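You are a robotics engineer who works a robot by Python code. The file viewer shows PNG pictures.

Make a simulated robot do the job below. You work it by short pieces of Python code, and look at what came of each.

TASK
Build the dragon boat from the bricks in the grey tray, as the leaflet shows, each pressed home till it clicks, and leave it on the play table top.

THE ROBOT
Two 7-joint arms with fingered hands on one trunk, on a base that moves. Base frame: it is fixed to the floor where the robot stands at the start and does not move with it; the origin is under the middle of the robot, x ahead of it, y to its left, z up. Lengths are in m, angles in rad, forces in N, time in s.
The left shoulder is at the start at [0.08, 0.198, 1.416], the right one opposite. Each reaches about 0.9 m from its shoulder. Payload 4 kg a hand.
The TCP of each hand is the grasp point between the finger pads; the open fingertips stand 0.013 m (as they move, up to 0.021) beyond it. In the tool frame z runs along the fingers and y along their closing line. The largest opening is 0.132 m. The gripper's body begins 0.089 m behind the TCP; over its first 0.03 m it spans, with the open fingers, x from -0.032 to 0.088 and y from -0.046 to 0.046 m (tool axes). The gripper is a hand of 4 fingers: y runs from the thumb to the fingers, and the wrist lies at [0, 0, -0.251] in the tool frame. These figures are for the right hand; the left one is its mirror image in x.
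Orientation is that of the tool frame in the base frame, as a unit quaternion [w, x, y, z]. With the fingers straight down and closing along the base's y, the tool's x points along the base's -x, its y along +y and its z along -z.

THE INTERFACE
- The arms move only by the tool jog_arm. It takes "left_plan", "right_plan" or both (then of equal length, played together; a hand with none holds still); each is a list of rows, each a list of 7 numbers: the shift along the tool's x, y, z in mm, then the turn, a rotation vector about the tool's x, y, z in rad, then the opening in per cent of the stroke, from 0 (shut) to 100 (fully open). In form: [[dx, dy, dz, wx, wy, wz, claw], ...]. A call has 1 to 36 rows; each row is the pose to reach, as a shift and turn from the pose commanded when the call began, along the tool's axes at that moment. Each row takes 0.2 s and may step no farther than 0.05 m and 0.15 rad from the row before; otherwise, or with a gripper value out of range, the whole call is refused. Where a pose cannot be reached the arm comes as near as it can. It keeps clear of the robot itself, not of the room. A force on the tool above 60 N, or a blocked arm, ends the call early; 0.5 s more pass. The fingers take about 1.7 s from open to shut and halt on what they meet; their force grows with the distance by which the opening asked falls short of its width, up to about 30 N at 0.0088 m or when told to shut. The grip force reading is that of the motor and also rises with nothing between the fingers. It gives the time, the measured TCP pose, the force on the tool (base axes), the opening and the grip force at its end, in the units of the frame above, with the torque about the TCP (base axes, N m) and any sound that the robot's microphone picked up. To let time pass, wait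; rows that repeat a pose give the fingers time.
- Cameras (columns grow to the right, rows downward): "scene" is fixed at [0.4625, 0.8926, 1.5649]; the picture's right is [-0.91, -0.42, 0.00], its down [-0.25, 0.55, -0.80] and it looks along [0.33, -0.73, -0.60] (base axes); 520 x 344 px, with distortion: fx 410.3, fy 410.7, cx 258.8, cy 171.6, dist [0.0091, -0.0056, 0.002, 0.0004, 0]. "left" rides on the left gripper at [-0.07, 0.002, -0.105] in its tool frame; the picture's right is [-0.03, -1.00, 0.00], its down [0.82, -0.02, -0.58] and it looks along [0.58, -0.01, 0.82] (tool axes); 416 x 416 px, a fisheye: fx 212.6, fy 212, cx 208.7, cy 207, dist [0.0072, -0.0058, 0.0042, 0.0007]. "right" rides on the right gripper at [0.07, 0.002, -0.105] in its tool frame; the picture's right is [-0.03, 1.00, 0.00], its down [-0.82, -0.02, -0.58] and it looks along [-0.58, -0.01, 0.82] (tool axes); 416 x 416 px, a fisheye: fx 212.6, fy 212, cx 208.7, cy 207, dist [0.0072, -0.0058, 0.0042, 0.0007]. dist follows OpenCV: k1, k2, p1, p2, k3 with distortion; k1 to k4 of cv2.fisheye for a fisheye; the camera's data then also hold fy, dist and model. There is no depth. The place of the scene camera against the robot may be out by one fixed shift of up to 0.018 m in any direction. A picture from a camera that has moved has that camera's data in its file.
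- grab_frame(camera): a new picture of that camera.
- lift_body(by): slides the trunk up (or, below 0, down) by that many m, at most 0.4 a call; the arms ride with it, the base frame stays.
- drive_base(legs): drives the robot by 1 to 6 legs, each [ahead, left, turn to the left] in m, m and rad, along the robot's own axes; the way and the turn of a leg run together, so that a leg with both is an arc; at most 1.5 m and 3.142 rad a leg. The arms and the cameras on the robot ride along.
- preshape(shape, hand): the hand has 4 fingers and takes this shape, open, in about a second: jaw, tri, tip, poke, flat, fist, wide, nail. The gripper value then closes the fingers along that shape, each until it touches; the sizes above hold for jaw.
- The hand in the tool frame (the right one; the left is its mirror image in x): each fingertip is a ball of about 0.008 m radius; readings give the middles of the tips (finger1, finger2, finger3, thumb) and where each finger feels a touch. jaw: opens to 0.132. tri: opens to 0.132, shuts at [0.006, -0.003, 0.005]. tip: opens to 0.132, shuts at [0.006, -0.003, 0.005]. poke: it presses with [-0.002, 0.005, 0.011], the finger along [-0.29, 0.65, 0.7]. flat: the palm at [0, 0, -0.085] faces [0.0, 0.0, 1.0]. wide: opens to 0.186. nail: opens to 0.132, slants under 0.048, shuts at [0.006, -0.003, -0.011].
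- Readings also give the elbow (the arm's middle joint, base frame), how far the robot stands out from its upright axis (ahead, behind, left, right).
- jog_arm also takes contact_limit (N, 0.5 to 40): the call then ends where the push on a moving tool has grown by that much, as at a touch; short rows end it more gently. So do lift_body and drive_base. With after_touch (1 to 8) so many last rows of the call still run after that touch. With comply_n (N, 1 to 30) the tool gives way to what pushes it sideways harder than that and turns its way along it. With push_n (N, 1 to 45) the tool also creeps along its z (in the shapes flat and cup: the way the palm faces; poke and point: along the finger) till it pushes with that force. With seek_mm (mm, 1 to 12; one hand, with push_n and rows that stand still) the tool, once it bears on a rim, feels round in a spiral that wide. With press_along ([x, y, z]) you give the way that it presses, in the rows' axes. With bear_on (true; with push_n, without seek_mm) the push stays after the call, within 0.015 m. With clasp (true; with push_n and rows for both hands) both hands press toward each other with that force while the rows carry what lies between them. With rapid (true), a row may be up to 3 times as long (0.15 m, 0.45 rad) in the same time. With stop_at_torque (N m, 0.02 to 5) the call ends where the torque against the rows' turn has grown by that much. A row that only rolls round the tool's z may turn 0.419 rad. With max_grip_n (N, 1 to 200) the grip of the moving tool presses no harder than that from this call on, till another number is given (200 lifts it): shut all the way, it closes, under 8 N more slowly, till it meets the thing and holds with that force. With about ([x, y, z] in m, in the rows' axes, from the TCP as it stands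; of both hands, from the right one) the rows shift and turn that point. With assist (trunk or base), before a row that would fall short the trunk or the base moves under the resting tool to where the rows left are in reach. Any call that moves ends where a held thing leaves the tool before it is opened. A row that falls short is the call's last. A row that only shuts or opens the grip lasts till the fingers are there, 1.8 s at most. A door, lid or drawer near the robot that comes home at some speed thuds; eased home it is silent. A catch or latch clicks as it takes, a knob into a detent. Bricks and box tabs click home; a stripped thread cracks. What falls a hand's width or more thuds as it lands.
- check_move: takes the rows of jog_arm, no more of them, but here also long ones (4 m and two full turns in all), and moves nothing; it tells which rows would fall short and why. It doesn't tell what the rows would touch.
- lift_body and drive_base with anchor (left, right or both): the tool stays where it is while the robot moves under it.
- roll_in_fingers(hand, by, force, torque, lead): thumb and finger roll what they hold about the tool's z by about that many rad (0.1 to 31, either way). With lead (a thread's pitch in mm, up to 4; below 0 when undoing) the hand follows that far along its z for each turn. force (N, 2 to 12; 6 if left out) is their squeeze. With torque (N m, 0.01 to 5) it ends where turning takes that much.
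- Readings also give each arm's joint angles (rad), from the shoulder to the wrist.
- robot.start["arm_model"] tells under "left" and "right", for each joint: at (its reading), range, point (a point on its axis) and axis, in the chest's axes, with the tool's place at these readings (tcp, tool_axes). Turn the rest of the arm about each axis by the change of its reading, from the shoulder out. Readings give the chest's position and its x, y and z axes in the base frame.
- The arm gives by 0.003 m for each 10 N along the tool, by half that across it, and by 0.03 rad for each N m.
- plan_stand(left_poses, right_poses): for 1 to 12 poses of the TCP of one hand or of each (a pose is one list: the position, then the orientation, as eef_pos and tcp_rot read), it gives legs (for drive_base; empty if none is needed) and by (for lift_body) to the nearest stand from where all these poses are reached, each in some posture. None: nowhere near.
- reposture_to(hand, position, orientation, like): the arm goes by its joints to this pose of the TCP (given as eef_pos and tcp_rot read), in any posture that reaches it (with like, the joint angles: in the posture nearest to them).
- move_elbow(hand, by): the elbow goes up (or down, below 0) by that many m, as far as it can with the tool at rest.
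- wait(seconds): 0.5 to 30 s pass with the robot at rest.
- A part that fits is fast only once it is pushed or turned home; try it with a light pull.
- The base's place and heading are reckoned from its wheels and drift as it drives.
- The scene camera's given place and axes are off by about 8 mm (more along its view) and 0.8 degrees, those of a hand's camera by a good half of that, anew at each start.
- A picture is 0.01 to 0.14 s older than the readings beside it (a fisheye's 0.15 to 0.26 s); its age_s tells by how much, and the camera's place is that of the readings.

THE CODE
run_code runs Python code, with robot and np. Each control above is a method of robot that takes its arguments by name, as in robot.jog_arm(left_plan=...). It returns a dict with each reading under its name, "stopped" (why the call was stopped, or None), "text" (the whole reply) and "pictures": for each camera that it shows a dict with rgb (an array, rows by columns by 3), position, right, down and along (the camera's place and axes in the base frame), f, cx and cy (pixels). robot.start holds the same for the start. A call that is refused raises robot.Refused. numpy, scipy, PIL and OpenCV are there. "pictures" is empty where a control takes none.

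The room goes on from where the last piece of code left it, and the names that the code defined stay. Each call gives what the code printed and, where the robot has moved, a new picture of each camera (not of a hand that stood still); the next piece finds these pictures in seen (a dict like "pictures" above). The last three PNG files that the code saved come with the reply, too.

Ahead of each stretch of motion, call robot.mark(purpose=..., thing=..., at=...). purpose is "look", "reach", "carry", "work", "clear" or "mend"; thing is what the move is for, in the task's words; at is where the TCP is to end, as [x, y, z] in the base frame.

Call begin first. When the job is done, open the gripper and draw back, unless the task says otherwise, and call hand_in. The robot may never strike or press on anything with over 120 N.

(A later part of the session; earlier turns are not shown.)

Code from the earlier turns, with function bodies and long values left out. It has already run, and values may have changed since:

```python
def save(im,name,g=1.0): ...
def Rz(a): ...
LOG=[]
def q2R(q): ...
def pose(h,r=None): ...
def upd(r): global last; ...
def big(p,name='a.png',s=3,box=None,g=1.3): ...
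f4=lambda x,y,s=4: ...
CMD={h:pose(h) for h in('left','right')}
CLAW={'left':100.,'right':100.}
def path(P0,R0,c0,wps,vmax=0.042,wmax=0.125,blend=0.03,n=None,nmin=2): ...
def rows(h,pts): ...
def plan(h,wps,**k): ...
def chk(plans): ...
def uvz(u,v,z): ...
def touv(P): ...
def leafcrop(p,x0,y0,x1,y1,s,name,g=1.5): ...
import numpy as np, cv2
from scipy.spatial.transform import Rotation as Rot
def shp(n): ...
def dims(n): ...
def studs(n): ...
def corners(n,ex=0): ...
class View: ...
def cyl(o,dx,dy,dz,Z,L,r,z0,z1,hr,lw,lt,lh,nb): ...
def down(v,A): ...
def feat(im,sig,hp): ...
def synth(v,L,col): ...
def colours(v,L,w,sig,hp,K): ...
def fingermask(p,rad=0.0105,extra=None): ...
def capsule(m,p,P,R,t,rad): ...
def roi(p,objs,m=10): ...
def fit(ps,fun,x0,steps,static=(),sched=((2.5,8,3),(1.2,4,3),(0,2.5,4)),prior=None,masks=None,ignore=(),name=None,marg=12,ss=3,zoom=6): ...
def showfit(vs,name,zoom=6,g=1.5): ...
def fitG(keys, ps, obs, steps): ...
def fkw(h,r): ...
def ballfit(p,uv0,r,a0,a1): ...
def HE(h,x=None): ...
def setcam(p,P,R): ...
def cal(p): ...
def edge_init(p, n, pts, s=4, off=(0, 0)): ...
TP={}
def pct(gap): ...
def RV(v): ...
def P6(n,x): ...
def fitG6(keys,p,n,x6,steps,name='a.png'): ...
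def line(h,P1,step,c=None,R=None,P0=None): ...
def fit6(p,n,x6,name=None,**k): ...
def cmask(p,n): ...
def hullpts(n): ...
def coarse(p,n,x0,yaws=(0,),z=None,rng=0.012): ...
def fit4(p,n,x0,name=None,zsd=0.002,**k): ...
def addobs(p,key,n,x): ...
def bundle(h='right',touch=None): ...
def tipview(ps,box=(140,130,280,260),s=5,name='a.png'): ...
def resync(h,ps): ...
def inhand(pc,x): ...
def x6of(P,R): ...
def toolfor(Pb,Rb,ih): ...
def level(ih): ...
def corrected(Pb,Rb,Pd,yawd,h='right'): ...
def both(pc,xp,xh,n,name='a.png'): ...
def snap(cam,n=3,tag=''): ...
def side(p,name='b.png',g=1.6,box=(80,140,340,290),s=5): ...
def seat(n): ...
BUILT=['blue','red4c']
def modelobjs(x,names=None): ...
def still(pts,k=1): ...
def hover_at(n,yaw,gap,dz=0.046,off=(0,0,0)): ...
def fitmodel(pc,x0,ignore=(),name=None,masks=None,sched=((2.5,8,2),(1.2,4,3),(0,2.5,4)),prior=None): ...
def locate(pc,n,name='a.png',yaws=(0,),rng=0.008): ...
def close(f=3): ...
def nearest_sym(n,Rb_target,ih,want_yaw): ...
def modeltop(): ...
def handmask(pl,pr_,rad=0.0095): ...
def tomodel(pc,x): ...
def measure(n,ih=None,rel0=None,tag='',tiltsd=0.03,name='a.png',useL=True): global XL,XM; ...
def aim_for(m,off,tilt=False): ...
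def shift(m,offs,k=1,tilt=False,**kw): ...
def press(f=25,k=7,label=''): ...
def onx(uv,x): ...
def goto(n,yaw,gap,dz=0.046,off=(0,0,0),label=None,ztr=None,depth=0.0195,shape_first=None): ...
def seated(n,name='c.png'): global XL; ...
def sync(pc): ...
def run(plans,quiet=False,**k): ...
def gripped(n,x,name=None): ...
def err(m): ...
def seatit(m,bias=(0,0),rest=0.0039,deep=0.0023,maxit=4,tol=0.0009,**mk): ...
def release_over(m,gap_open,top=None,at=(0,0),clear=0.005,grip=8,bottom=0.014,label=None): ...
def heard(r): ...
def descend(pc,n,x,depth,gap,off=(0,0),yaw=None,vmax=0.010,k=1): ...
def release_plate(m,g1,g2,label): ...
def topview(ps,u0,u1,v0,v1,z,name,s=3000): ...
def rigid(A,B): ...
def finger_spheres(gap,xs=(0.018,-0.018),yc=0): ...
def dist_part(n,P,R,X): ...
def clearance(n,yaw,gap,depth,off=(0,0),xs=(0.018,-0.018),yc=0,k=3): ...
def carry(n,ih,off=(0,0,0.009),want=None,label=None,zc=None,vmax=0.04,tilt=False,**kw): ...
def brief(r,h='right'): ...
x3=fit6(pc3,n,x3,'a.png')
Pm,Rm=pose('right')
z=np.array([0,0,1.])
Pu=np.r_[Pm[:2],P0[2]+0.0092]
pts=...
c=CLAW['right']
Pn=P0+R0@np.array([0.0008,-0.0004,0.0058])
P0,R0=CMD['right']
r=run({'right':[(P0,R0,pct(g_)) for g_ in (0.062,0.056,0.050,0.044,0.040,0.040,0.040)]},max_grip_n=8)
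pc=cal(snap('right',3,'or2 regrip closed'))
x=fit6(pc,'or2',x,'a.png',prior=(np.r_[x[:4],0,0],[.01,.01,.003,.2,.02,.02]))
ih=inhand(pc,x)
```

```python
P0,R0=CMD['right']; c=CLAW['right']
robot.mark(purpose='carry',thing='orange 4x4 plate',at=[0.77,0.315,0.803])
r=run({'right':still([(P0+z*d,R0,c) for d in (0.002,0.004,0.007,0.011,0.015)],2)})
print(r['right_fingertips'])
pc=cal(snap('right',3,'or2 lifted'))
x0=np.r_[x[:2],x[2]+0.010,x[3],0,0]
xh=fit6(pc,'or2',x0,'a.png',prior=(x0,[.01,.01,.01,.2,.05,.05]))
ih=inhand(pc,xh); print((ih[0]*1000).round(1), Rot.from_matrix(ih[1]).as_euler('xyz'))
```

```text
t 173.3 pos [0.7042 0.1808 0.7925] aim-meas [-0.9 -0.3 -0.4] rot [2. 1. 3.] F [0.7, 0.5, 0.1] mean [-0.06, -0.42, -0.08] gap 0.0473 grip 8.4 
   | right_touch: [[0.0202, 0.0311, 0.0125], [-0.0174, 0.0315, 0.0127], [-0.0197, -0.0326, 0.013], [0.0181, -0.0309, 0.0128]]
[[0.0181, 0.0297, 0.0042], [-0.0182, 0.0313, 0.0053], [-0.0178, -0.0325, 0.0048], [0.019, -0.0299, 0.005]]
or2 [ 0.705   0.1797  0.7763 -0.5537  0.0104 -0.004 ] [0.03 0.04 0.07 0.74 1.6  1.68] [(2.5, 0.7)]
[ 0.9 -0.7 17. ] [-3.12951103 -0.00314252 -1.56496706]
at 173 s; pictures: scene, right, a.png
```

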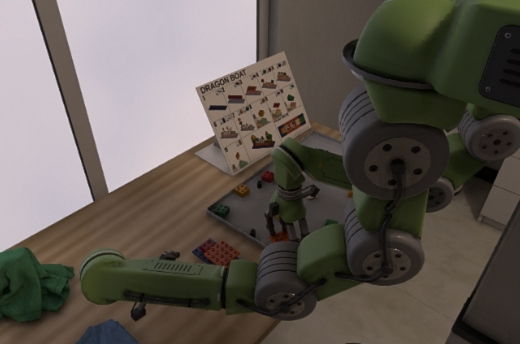

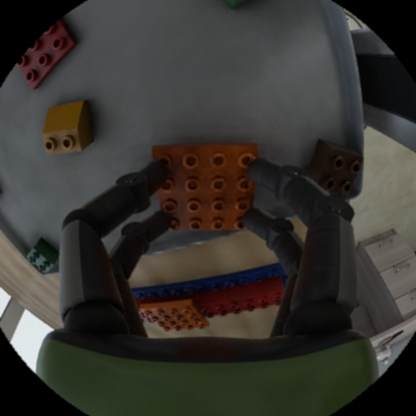

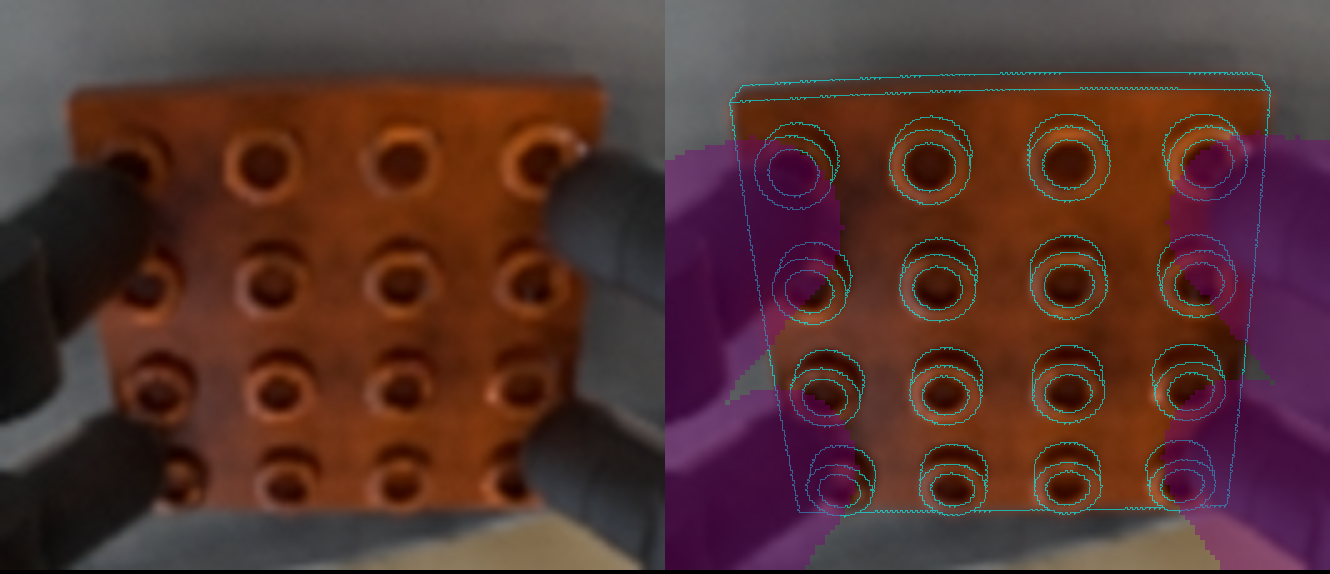

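```python
n='or2'
r,ih=carry(n,ih,off=(0.004,0,0.011),label='orange 4x4 plate',vmax=0.03)
m=measure(n,ih)
side(m['pl'])
```

```text
t 177.2 pos [0.7625 0.3159 0.8119] aim-meas [-0.8  1.7  1.5] rot [0. 0. 0.] F [-0.7, 0.2, -0.4] mean [0.2, 0.07, -0.2] gap 0.0471 grip 7.5 
   | right_touch: [[0.0225, 0.0303, 0.0138], [-0.0179, 0.0312, 0.0141], [-0.0216, -0.0335, 0.0135], [0.0177, -0.0322, 0.0125]]
model R [ 7.9750e-01  3.0920e-01  7.5950e-01  2.8689e+00 -1.0000e-03 -6.7000e-03] [(3.04, 0.79)] L-R mm [-1.5 -0.9 -1.2  2.2] [(3.6, 0.65)]
or2 off seat mm: right only [4.3  2.64 9.97] [ 3. -1. 10.]  both [4.3  2.66 9.96] yaw,tilt mrad [ 3.  1. 10.] sd [0.04 0.02 0.05 0.72 1.73 1.28] [(3.51, 0.75), (3.9, 0.61)]
   in hand [ 0.7 -0.8 17.2]
at 177 s; pictures: scene, right, a.png, b.png
```

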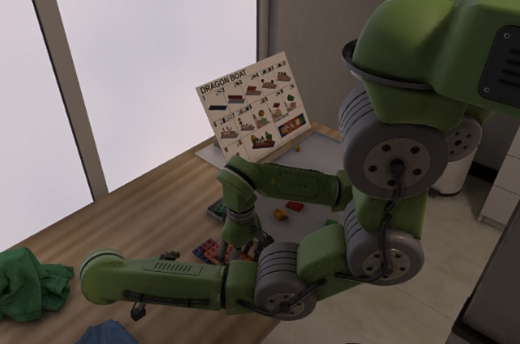

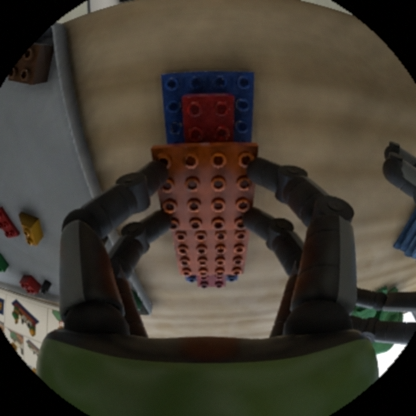

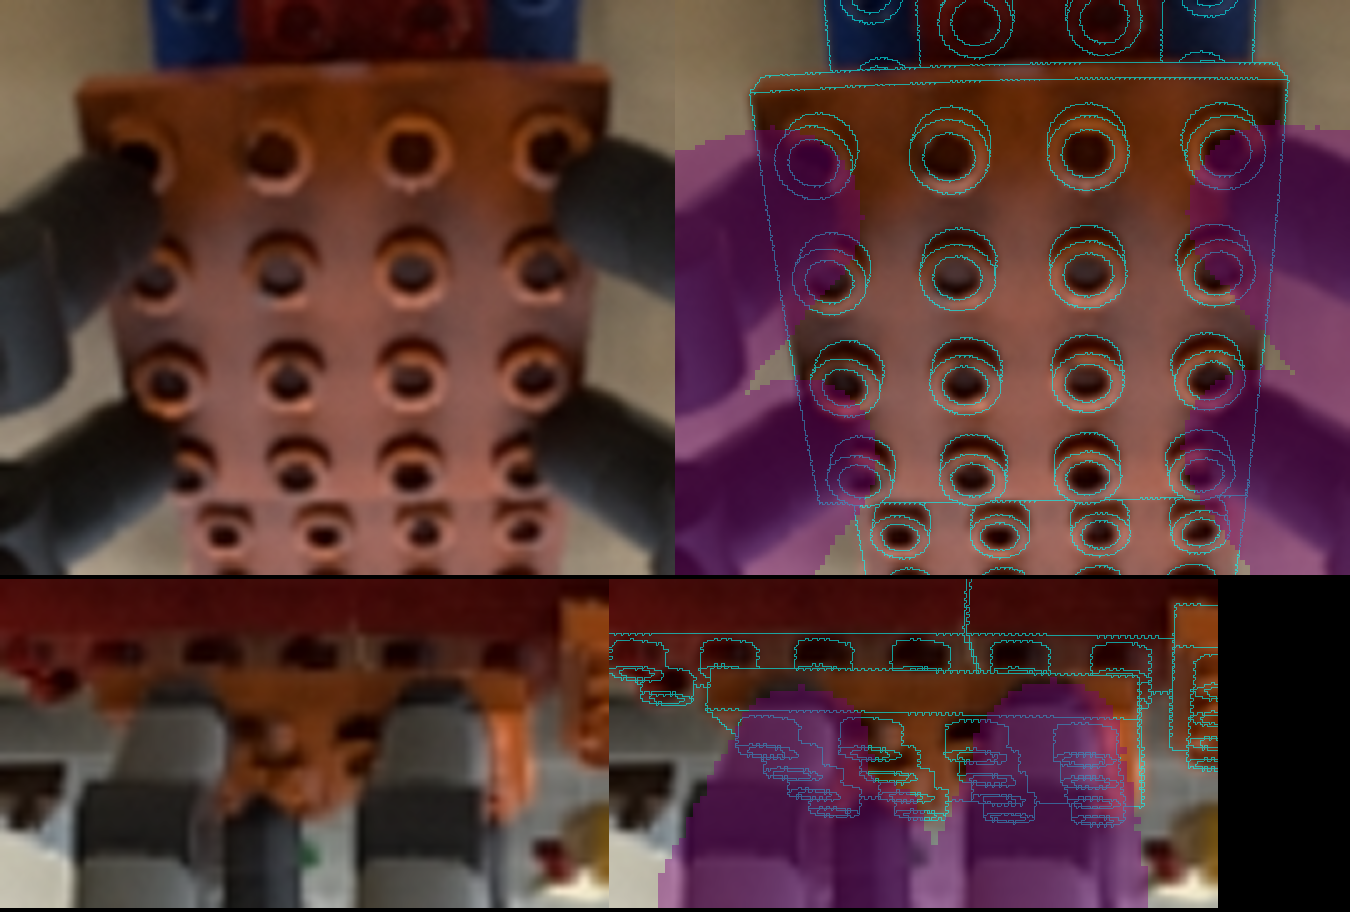

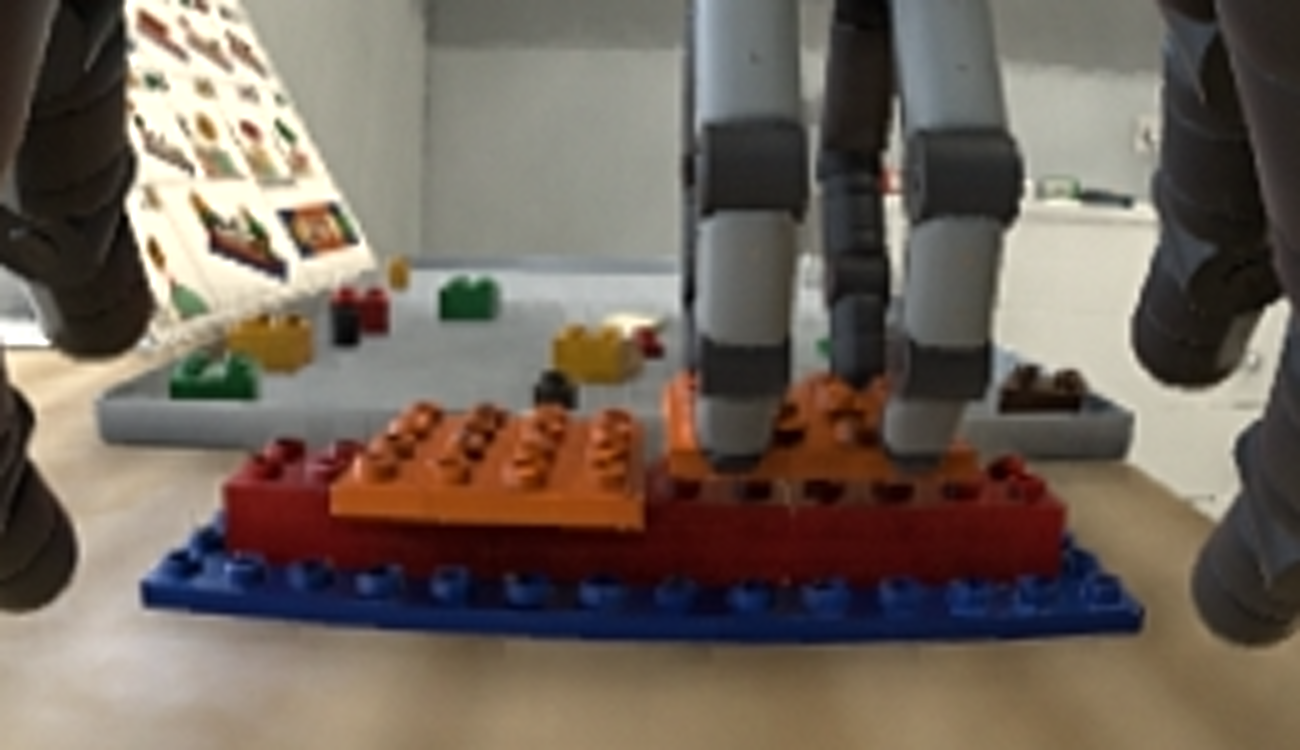

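```python
m,ok=seatit(m,bias=(0.0002,0),maxit=2)
print(ok,err(m))
side(m['pl'])
```

```text
t 178.3 pos [0.7667 0.3172 0.8081] aim-meas [-1.3  1.6  0.7] rot [ 0.  0. -3.] F [-0.1, 0.7, 0.5] mean [0.33, -0.19, -0.25] gap 0.0471 grip 8.0 
   | right_touch: [[0.0217, 0.0308, 0.0134], [-0.0181, 0.031, 0.0138], [-0.0206, -0.0332, 0.0135], [0.0175, -0.0318, 0.0116]]
model R [ 7.9670e-01  3.0820e-01  7.5910e-01  2.8689e+00 -3.1000e-03 -2.2000e-03] [(3.05, 0.79)] L-R mm [-0.8  0.  -0.6  4.1] [(3.36, 0.65)]
or2 off seat mm: right only [ 0.56 -0.15  6.2 ] [ 3. -6. 13.]  both [ 0.52 -0.15  6.15] yaw,tilt mrad [ 4. -7. 13.] sd [0.04 0.02 0.06 0.72 1.71 1.26] [(3.61, 0.74), (3.74, 0.65)]
   in hand [ 0.7 -0.8 17.2]
t 179.4 pos [0.7672 0.3167 0.8057] aim-meas [-1.6  1.9 -0.8] rot [ 0.  2. -6.] F [1.7, -0.3, 1.5] mean [0.12, -0.44, 1.4] gap 0.0474 grip 8.6 
   | right_touch: [[0.0214, 0.0309, 0.0136], [-0.018, 0.0311, 0.0144], [-0.0213, -0.0325, 0.0133], [0.0179, -0.0324, 0.0117]]
model R [ 7.9670e-01  3.0760e-01  7.5910e-01  2.8724e+00 -6.3000e-03 -2.1000e-03] [(3.07, 0.79)] L-R mm [-0.5  0.3 -0.6  2. ] [(3.5, 0.66)]
or2 off seat mm: right only [-0.13  0.03  3.8 ] [  1. -10.  13.]  both [-0.35  0.06  3.48] yaw,tilt mrad [ 0. -6. 16.] sd [0.04 0.02 0.05 0.74 1.61 1.28] [(3.5, 0.76), (3.58, 0.65)]
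   in hand [ 0.5 -0.9 17.5]
True (array([-3.53648921e-04,  5.72284799e-05,  3.48029623e-03]), np.float64(1.7746648745206483e-06))
at 179 s; pictures: scene, right, b.png
```

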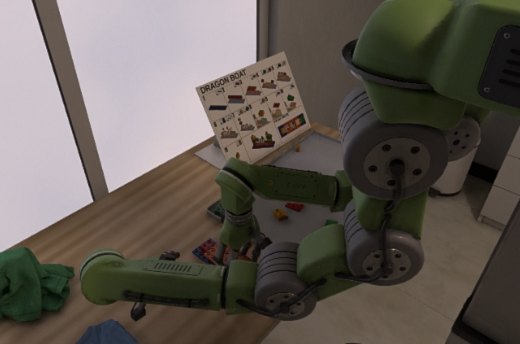

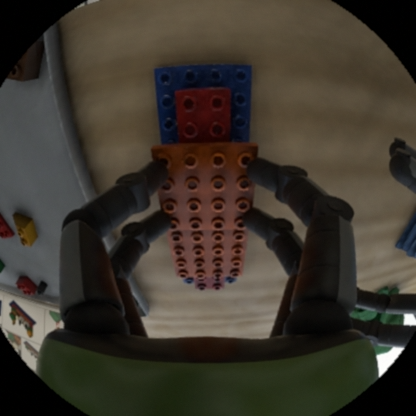

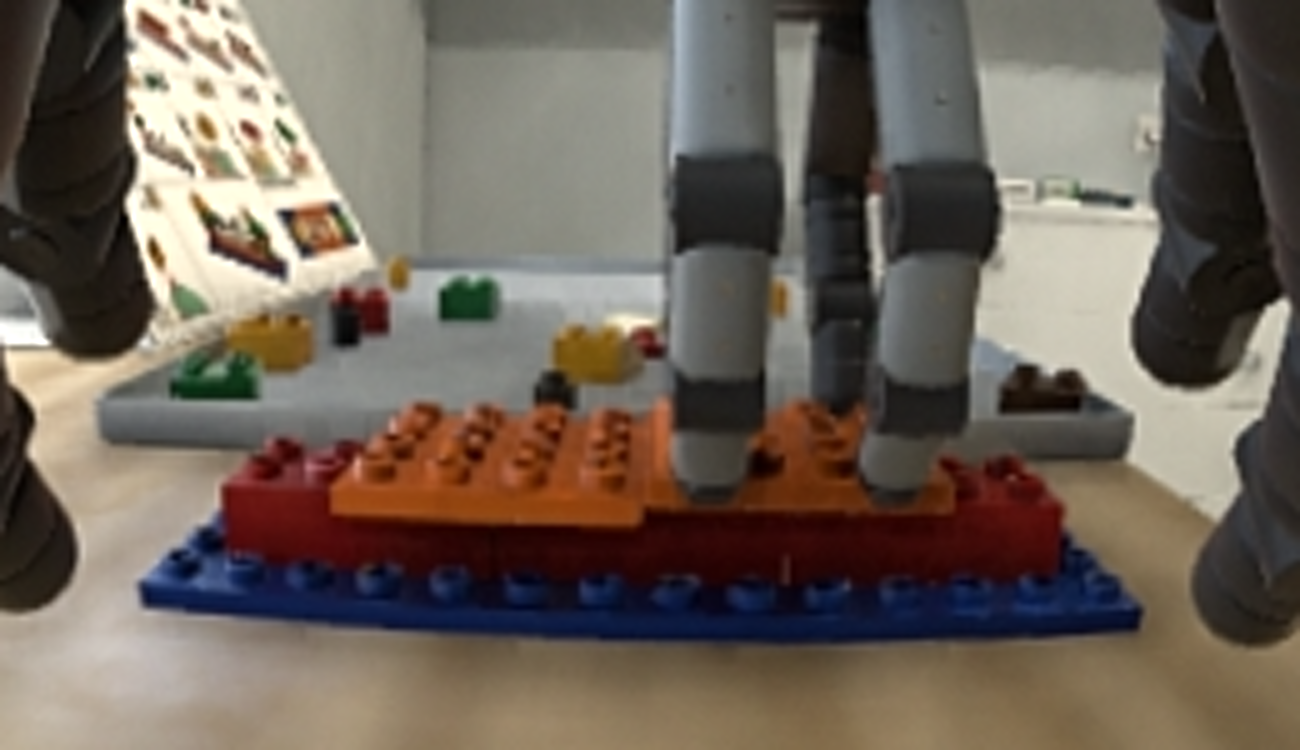

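```python
r=release_plate(m,0.056,0.066,'orange 4x4 plate')
m2=measure(n,rel0=m['rel'])
side(m2['pl'])
```

```text
t 182.1 pos [0.7665 0.3165 0.8173] aim-meas [-1.6  1.4  2.4] rot [0. 0. 2.] F [0.0, 0.7, -0.7] mean None gap 0.0193 grip 0.2 
model R [ 7.9670e-01  3.0880e-01  7.5830e-01  2.8735e+00 -1.8000e-03 -2.4000e-03] [(2.79, 0.78)] L-R mm [-1.  -0.9  0.1  0.6] [(3.67, 0.65)]
or2 off seat mm: right only [-0.28  0.15  3.88] [ -6. -44.  24.]  both [-0.15 -0.04  4.06] yaw,tilt mrad [  1. -65.  18.] sd [0.04 0.04 0.07 1.36 2.93 2.55] [(2.97, 0.58), (4.17, 0.67)]
   in hand [ 0.4 -0.1 29.7]
at 183 s; pictures: scene, right, a.png, b.png
```

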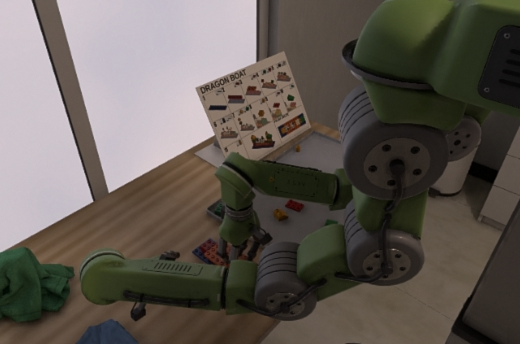

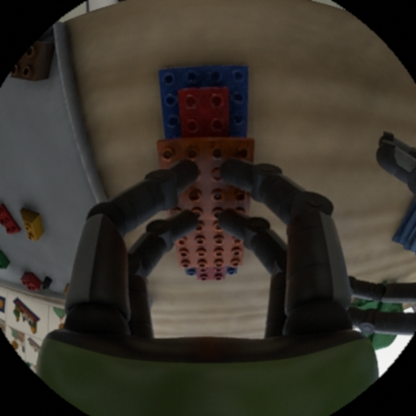

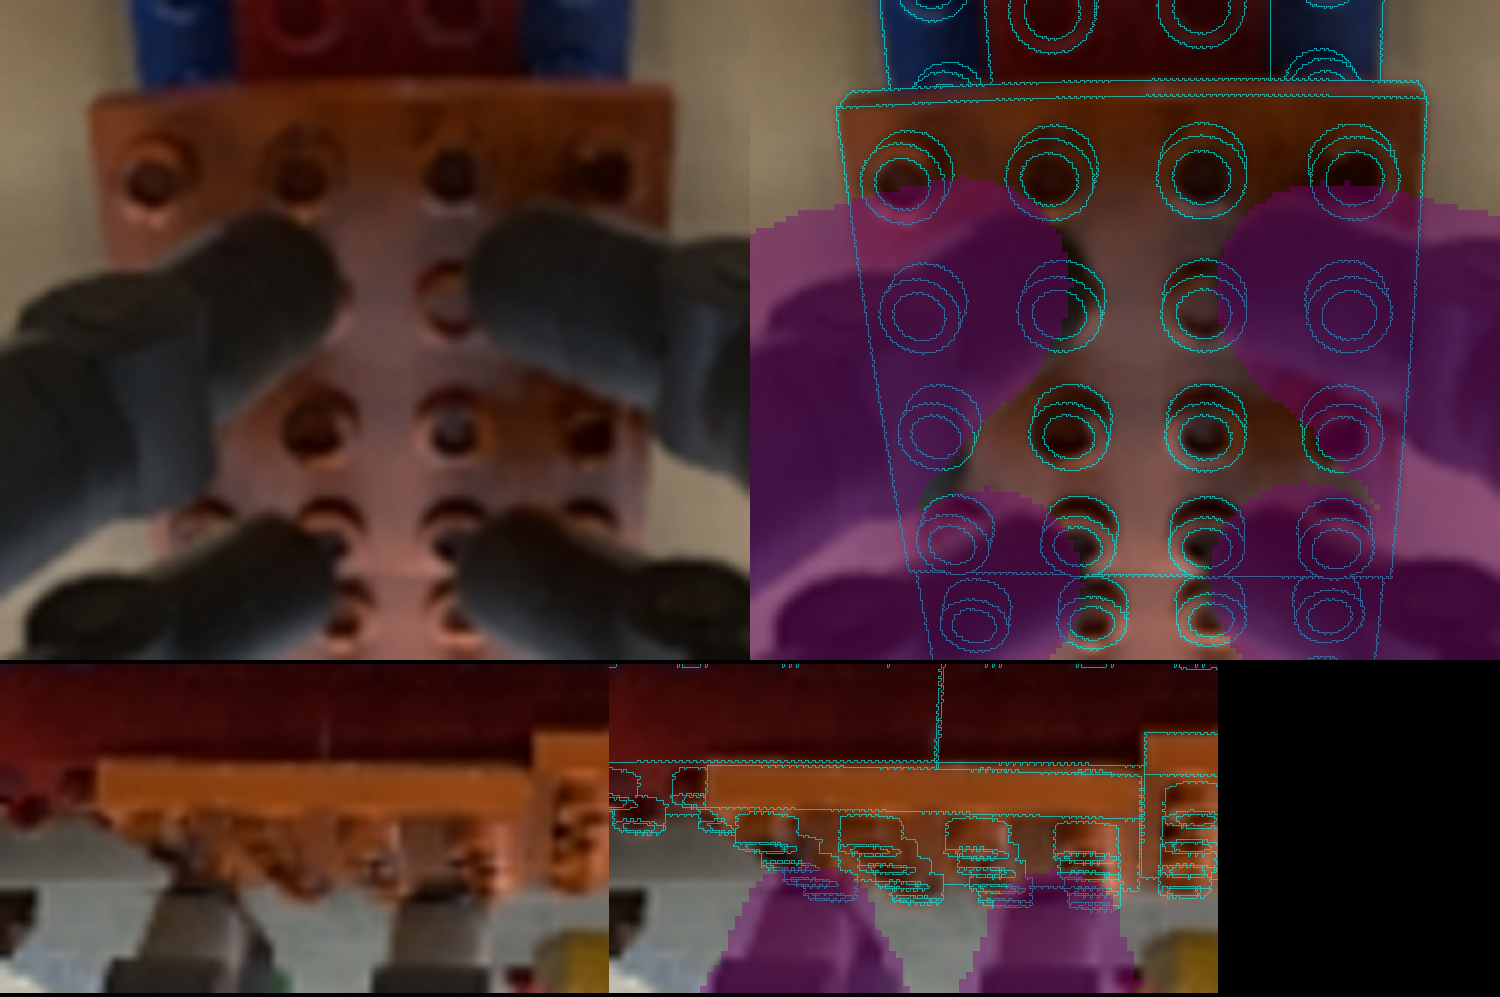

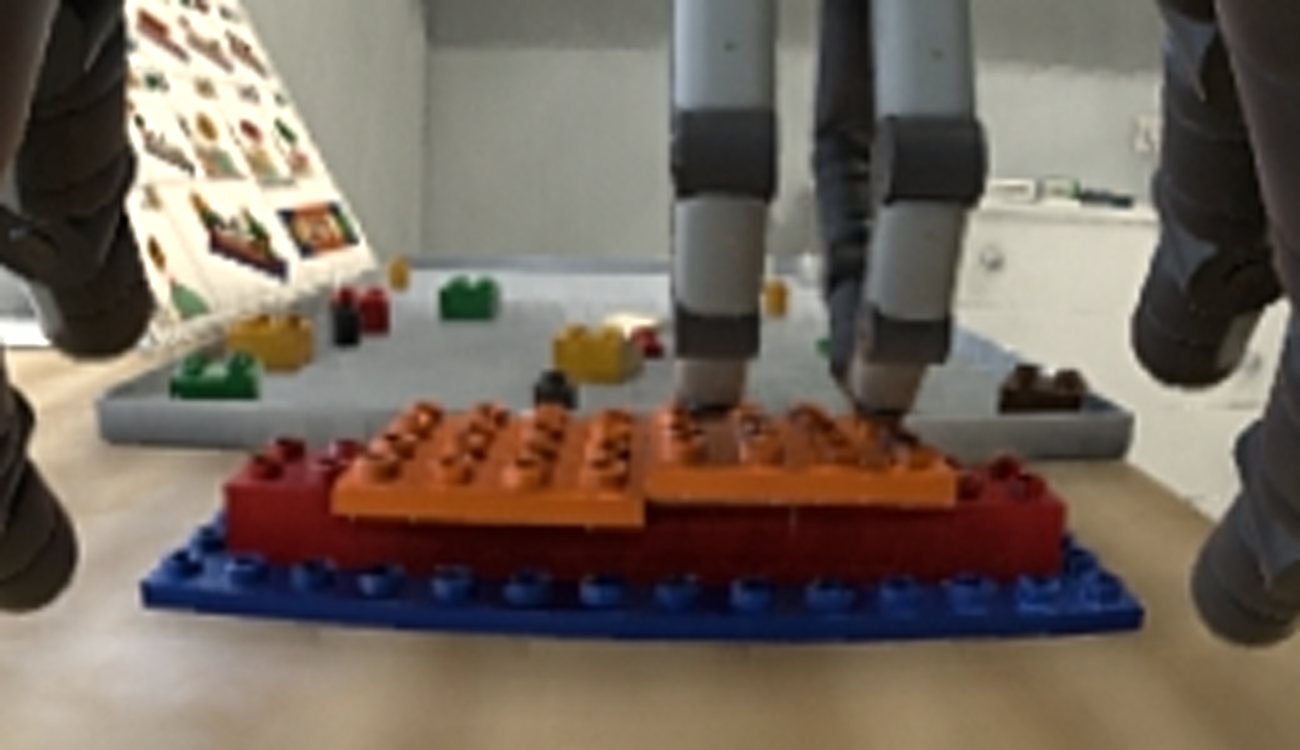

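```python
for i in (74,75): print([l for l in LOG[i]['text'].split('\n') if 'heard' in l or 'push' in l])
r=press(36,9,'orange 4x4 plate')
pl=cal(snap('left',3,'or2 pressed')); side(pl)
```

```text
['heard: click']
[]
t 184.6 pos [0.7681 0.321  0.8075] aim-meas [-3.2 -3.1 12.2] rot [-13.  10.   2.] F [-5.9, -0.8, 36.0] mean [-2.67, 0.54, 23.36] gap 0.0001 grip 8.4 
   | heard: click
at 185 s; pictures: scene, right, b.png
```

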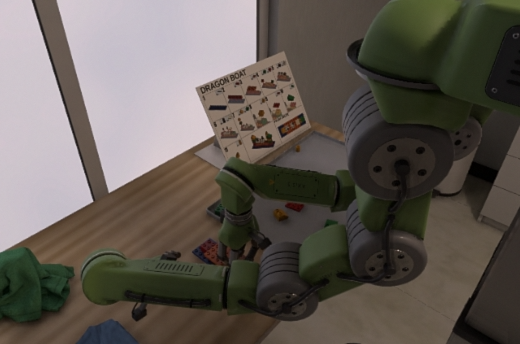

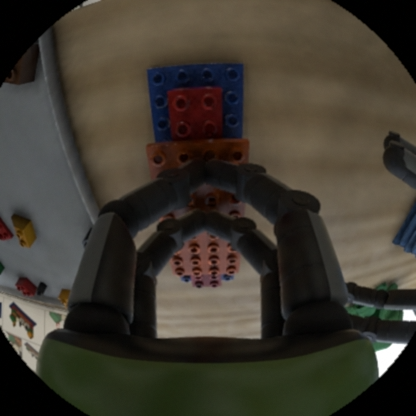

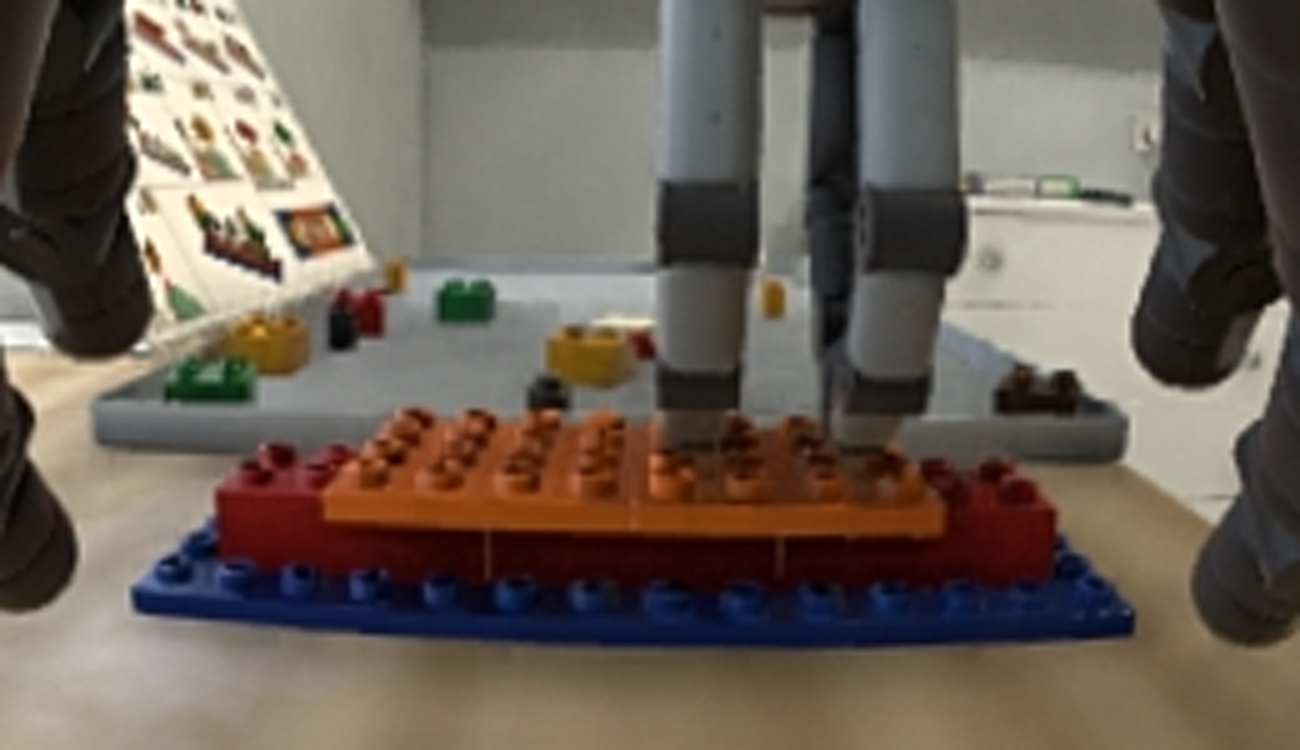

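```python
BUILT.append('or2')
n='green1'
pc=goto(n,-0.307,0.09,dz=0.075,label='green 2x2 brick')
r=upd(robot.preshape(shape='tip',hand='right')); CLAW['right']=100.0; brief(r); print(r['right_fingertips'])
seated('or2')
pc=cal(snap('right',3,'green1 high'))
save(cv2.resize(pc['rgb'],None,fx=2.5,fy=2.5,interpolation=cv2.INTER_CUBIC),'b.png',1.2)
x=locate(pc,n)
```

```text
t 188.7 pos [ 0.7944 -0.098   0.8391] aim-meas [-0.7 -0.2 -1.3] rot [-2.  0. -2.] F [0.0, -0.3, 0.6] mean [0.11, -0.05, -0.36] gap 0.089 grip 0.0 
t 189.6 pos [ 0.7945 -0.0981  0.8392] aim-meas [-0.8 -0.1 -1.4] rot [-2.  0. -2.] F [0.1, -0.3, -0.1] mean None gap 0.1305 grip 0.0 
[[0.0187, 0.0743, 0.0046], [-0.0176, 0.0736, 0.0048], [-0.0175, -0.0744, 0.0051], [0.0181, -0.0733, 0.0063]]
or2 side check: along -0.13 mm, up -0.14 mm, pitch 2 mrad [(3.76, 0.66)] [(3.75, 0.65)] model moved [-0.2 -1.4 -0.3  3.5]
green1 [ 0.7957 -0.0993  0.7649  1.274 ] [0.1  0.05 0.23 2.69] [(2.42, 0.7)]
at 190 s; pictures: scene, right, c.png, b.png, a.png
```

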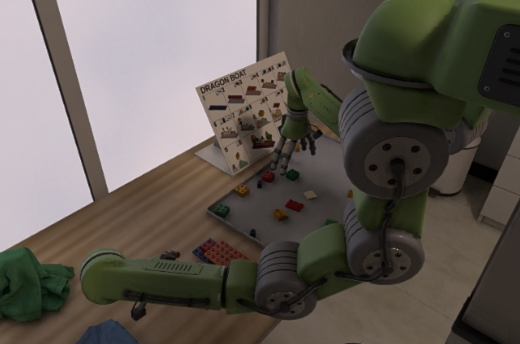

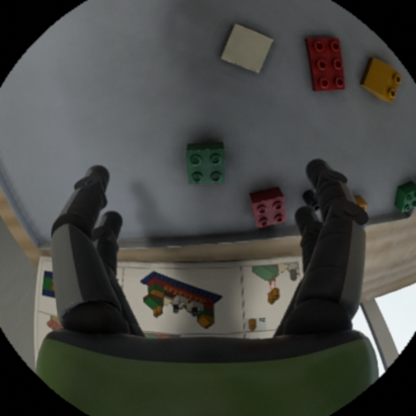

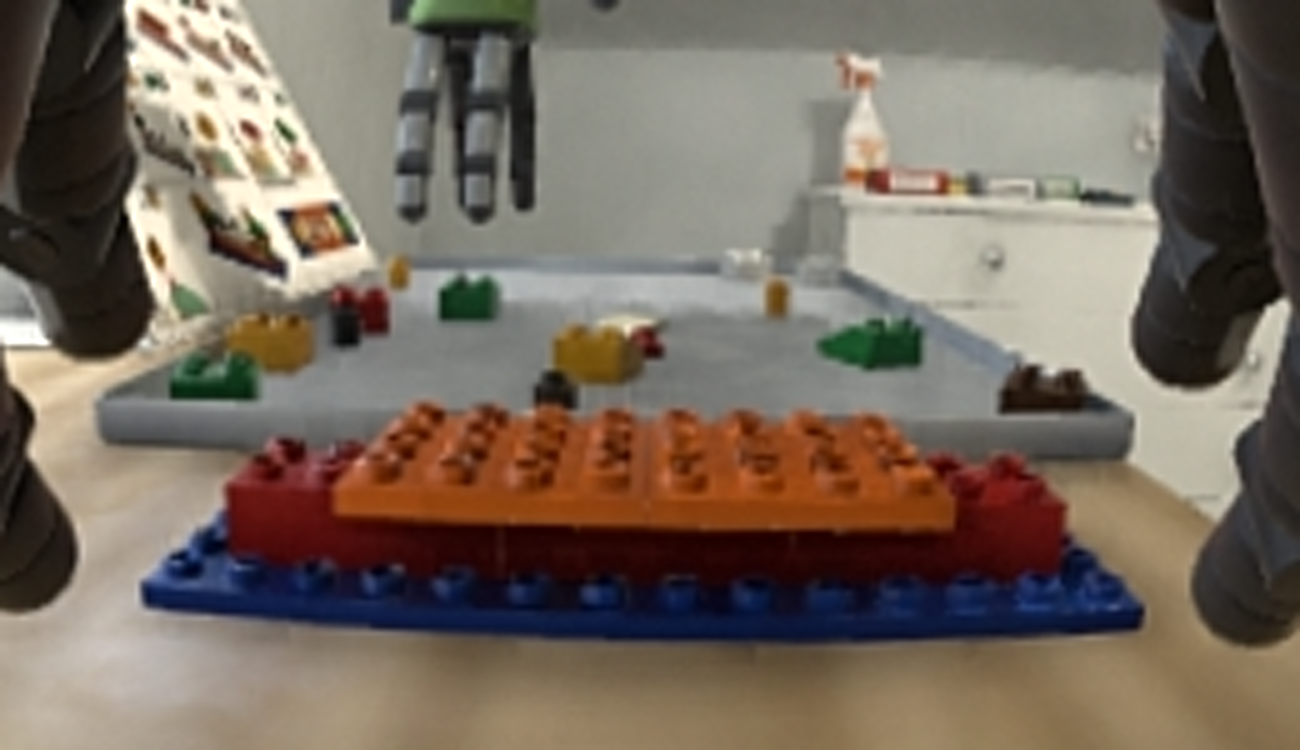

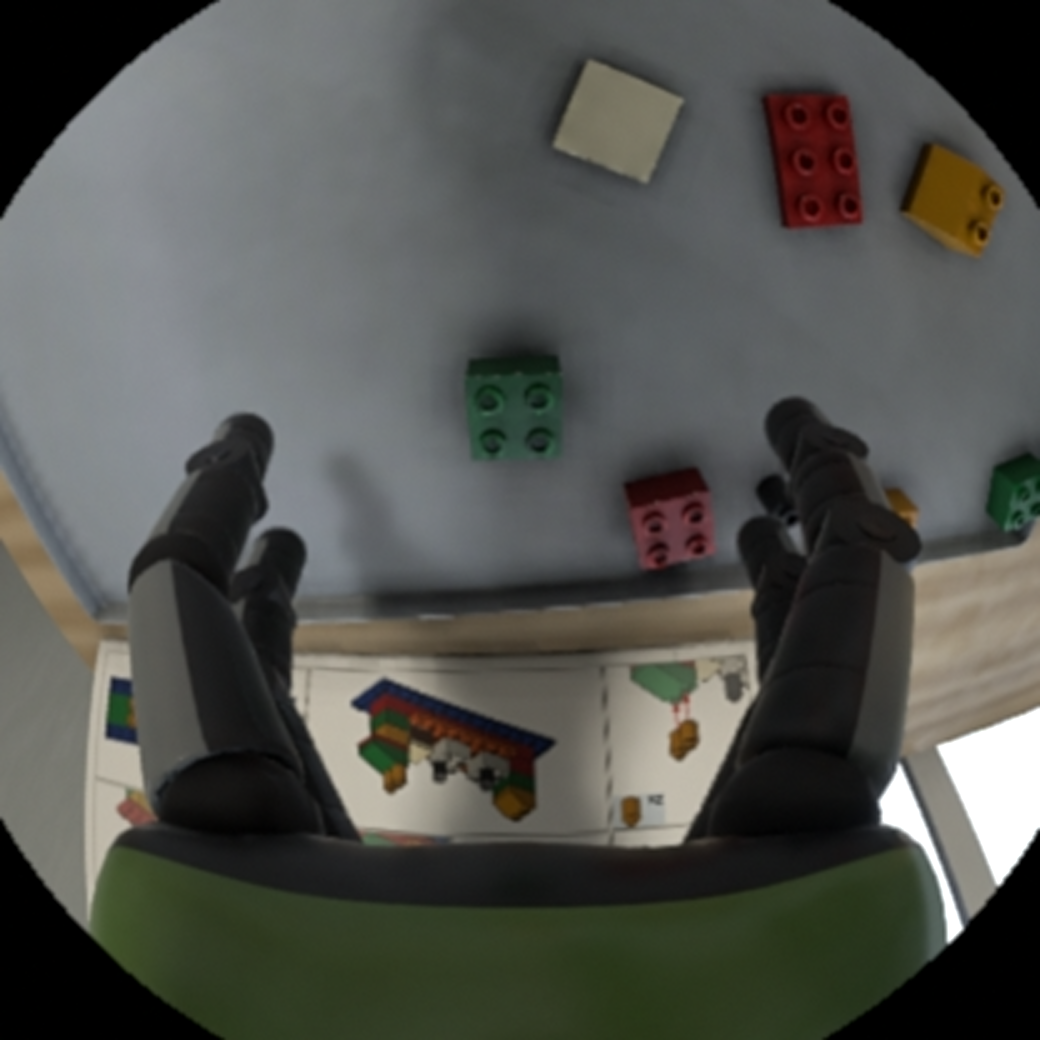

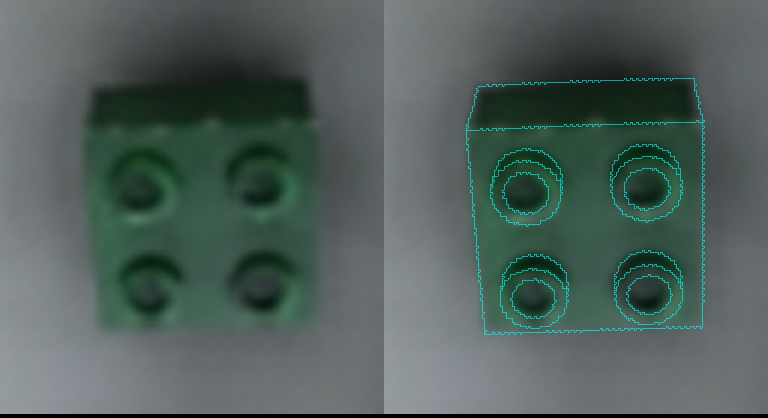

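```python
TP[n]=x.copy()
Ph,Rh,g=hover_at(n,x[3]-np.pi/2,0.046,0.046,(0.006,-0.003,0))
pr=still(plan('right',[(Ph,Rh,g)],vmax=0.007),3); print(len(pr))
r=run({'right':pr}); print(r['right_fingertips'])
pc=cal(snap('right',3,'green1 hover'))
save(cv2.resize(pc['rgb'],None,fx=2.5,fy=2.5,interpolation=cv2.INTER_CUBIC),'b.png',1.2)
x=fit4(pc,n,x,'a.png'); print(inhand(pc,x)[0]*1000)
side(cal(snap('left')),'c.png',box=(100,100,260,220),s=7)
```

```text
10
t 191.9 pos [ 0.8031 -0.0994  0.8101] aim-meas [-0.8  1.2 -1.3] rot [-2.  0.  0.] F [1.0, 0.0, -0.6] mean [0.33, -0.07, 0.03] gap 0.044 grip 0.1 
[[0.0173, 0.028, 0.0049], [-0.0179, 0.0282, 0.0051], [-0.0188, -0.0287, 0.0052], [0.0186, -0.0312, 0.0049]]
green1 [ 0.796  -0.0998  0.7641  1.2798] [0.09 0.05 0.2  2.76] [(2.78, 0.63)]
[ 6.47992077 -2.97574221 45.46455546]
at 192 s; pictures: scene, right, b.png, a.png, c.png
```

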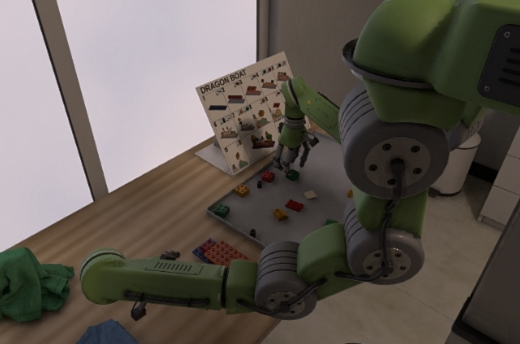

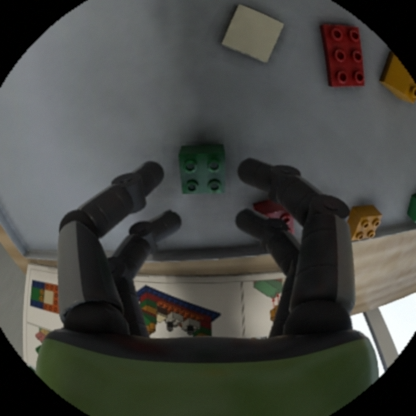

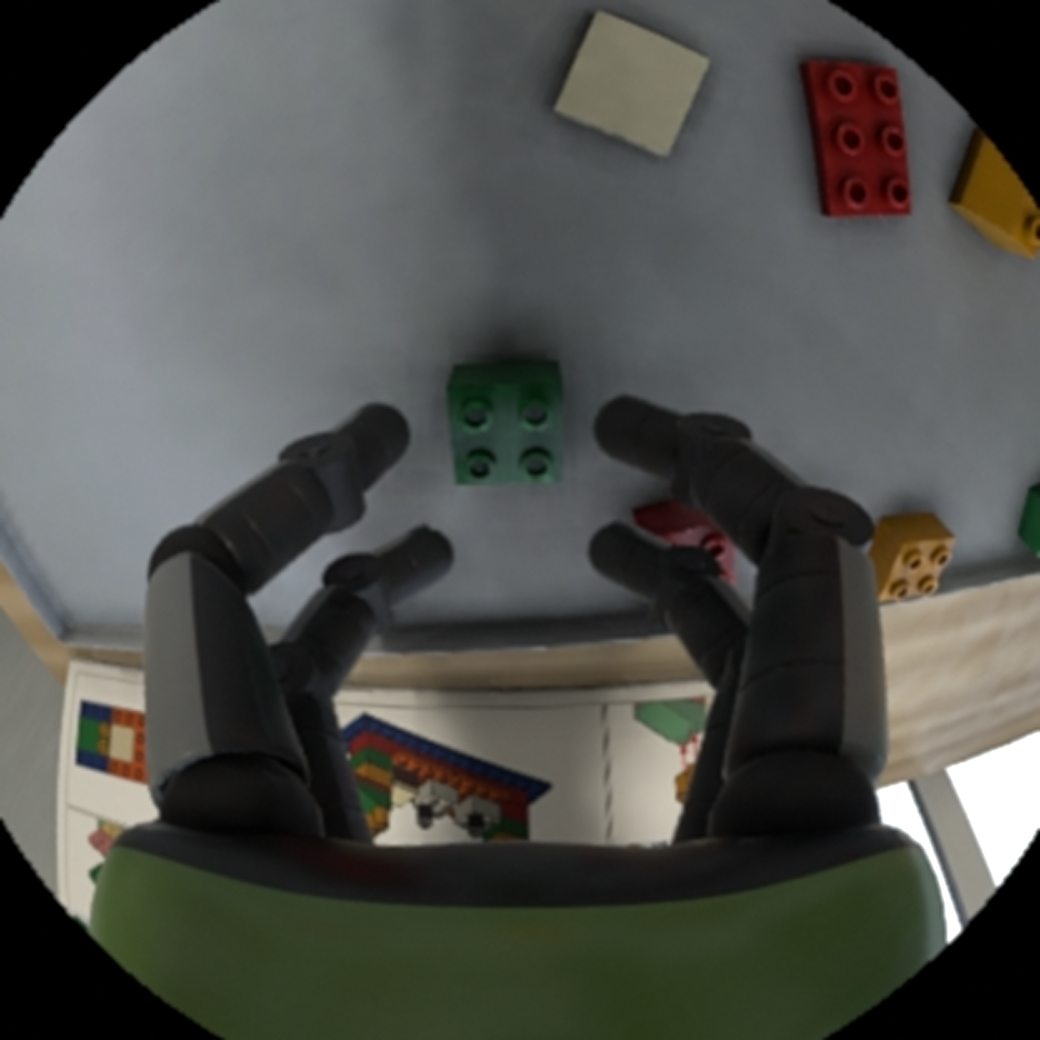

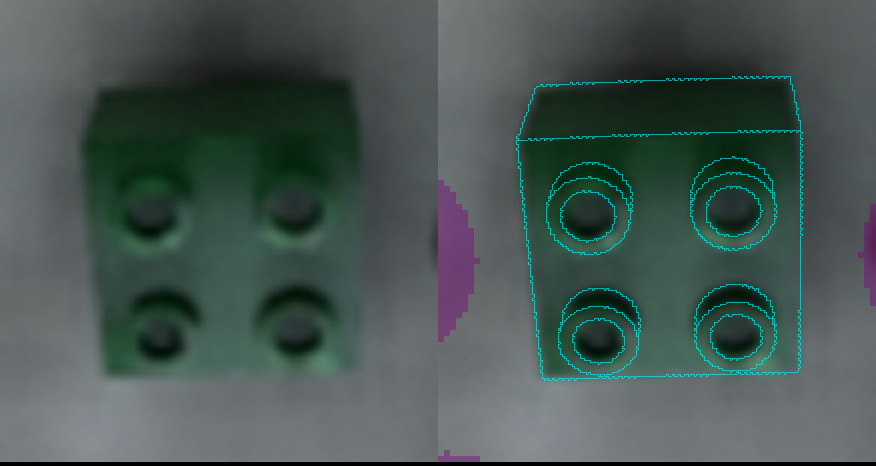

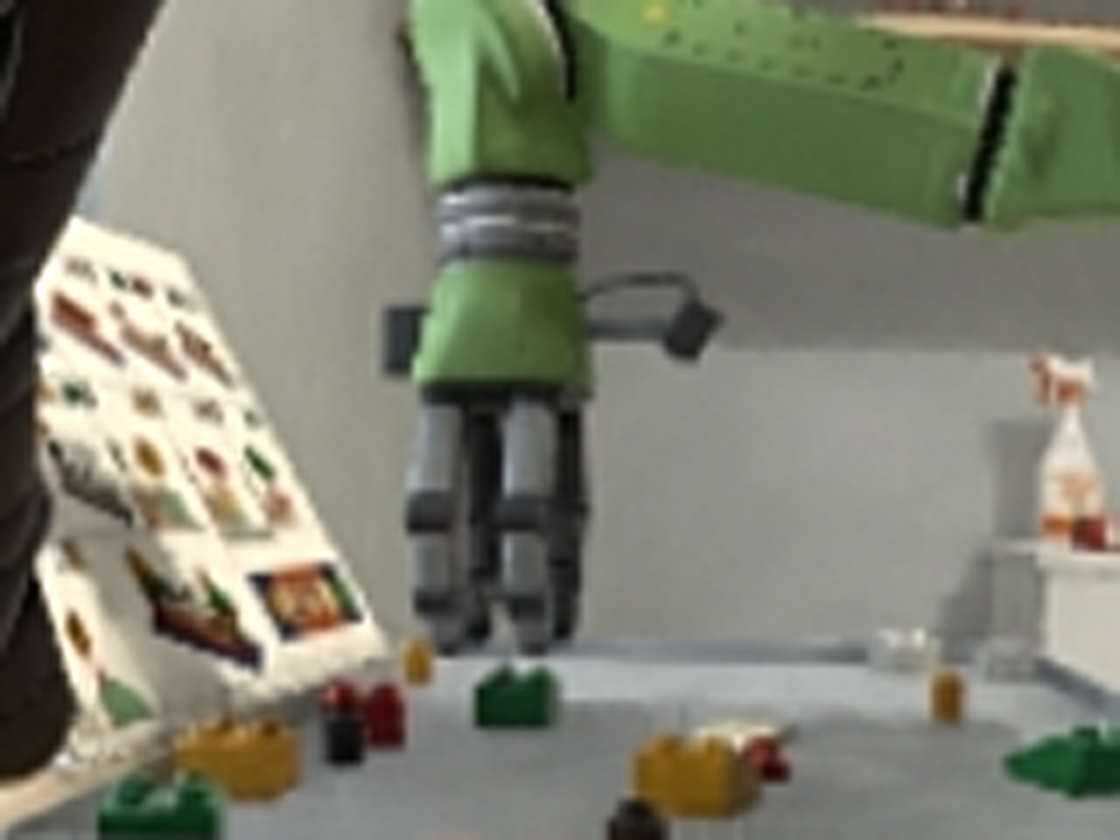

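```python
r=descend(pc,n,x,0.0195,0.046,off=(0,-0.0005),k=2)
pc2=cal(snap('right',3,'green1 down')); x2=fit4(pc2,n,x,'a.png'); print(inhand(pc2,x2)[0]*1000, r['right_fingertips'])
```

```text
t 193.4 pos [ 0.7965 -0.0998  0.7845] aim-meas [-0.9  1.  -2.1] rot [-0. -2. -6.] F [0.6, 0.1, 0.4] mean [0.74, -0.53, 0.1] gap 0.0456 grip 0.1 
green1 [ 0.7974 -0.0991  0.7626  1.2799] [0.08 0.03 0.13 1.52] [(2.6, 0.76)]
[-0.59473463  0.22365482 21.39693069] [[0.0174, 0.0308, 0.0059], [-0.0182, 0.031, 0.006], [-0.0178, -0.0305, 0.0048], [0.0183, -0.0303, 0.0048]]
at 193 s; pictures: scene, right, a.png
```

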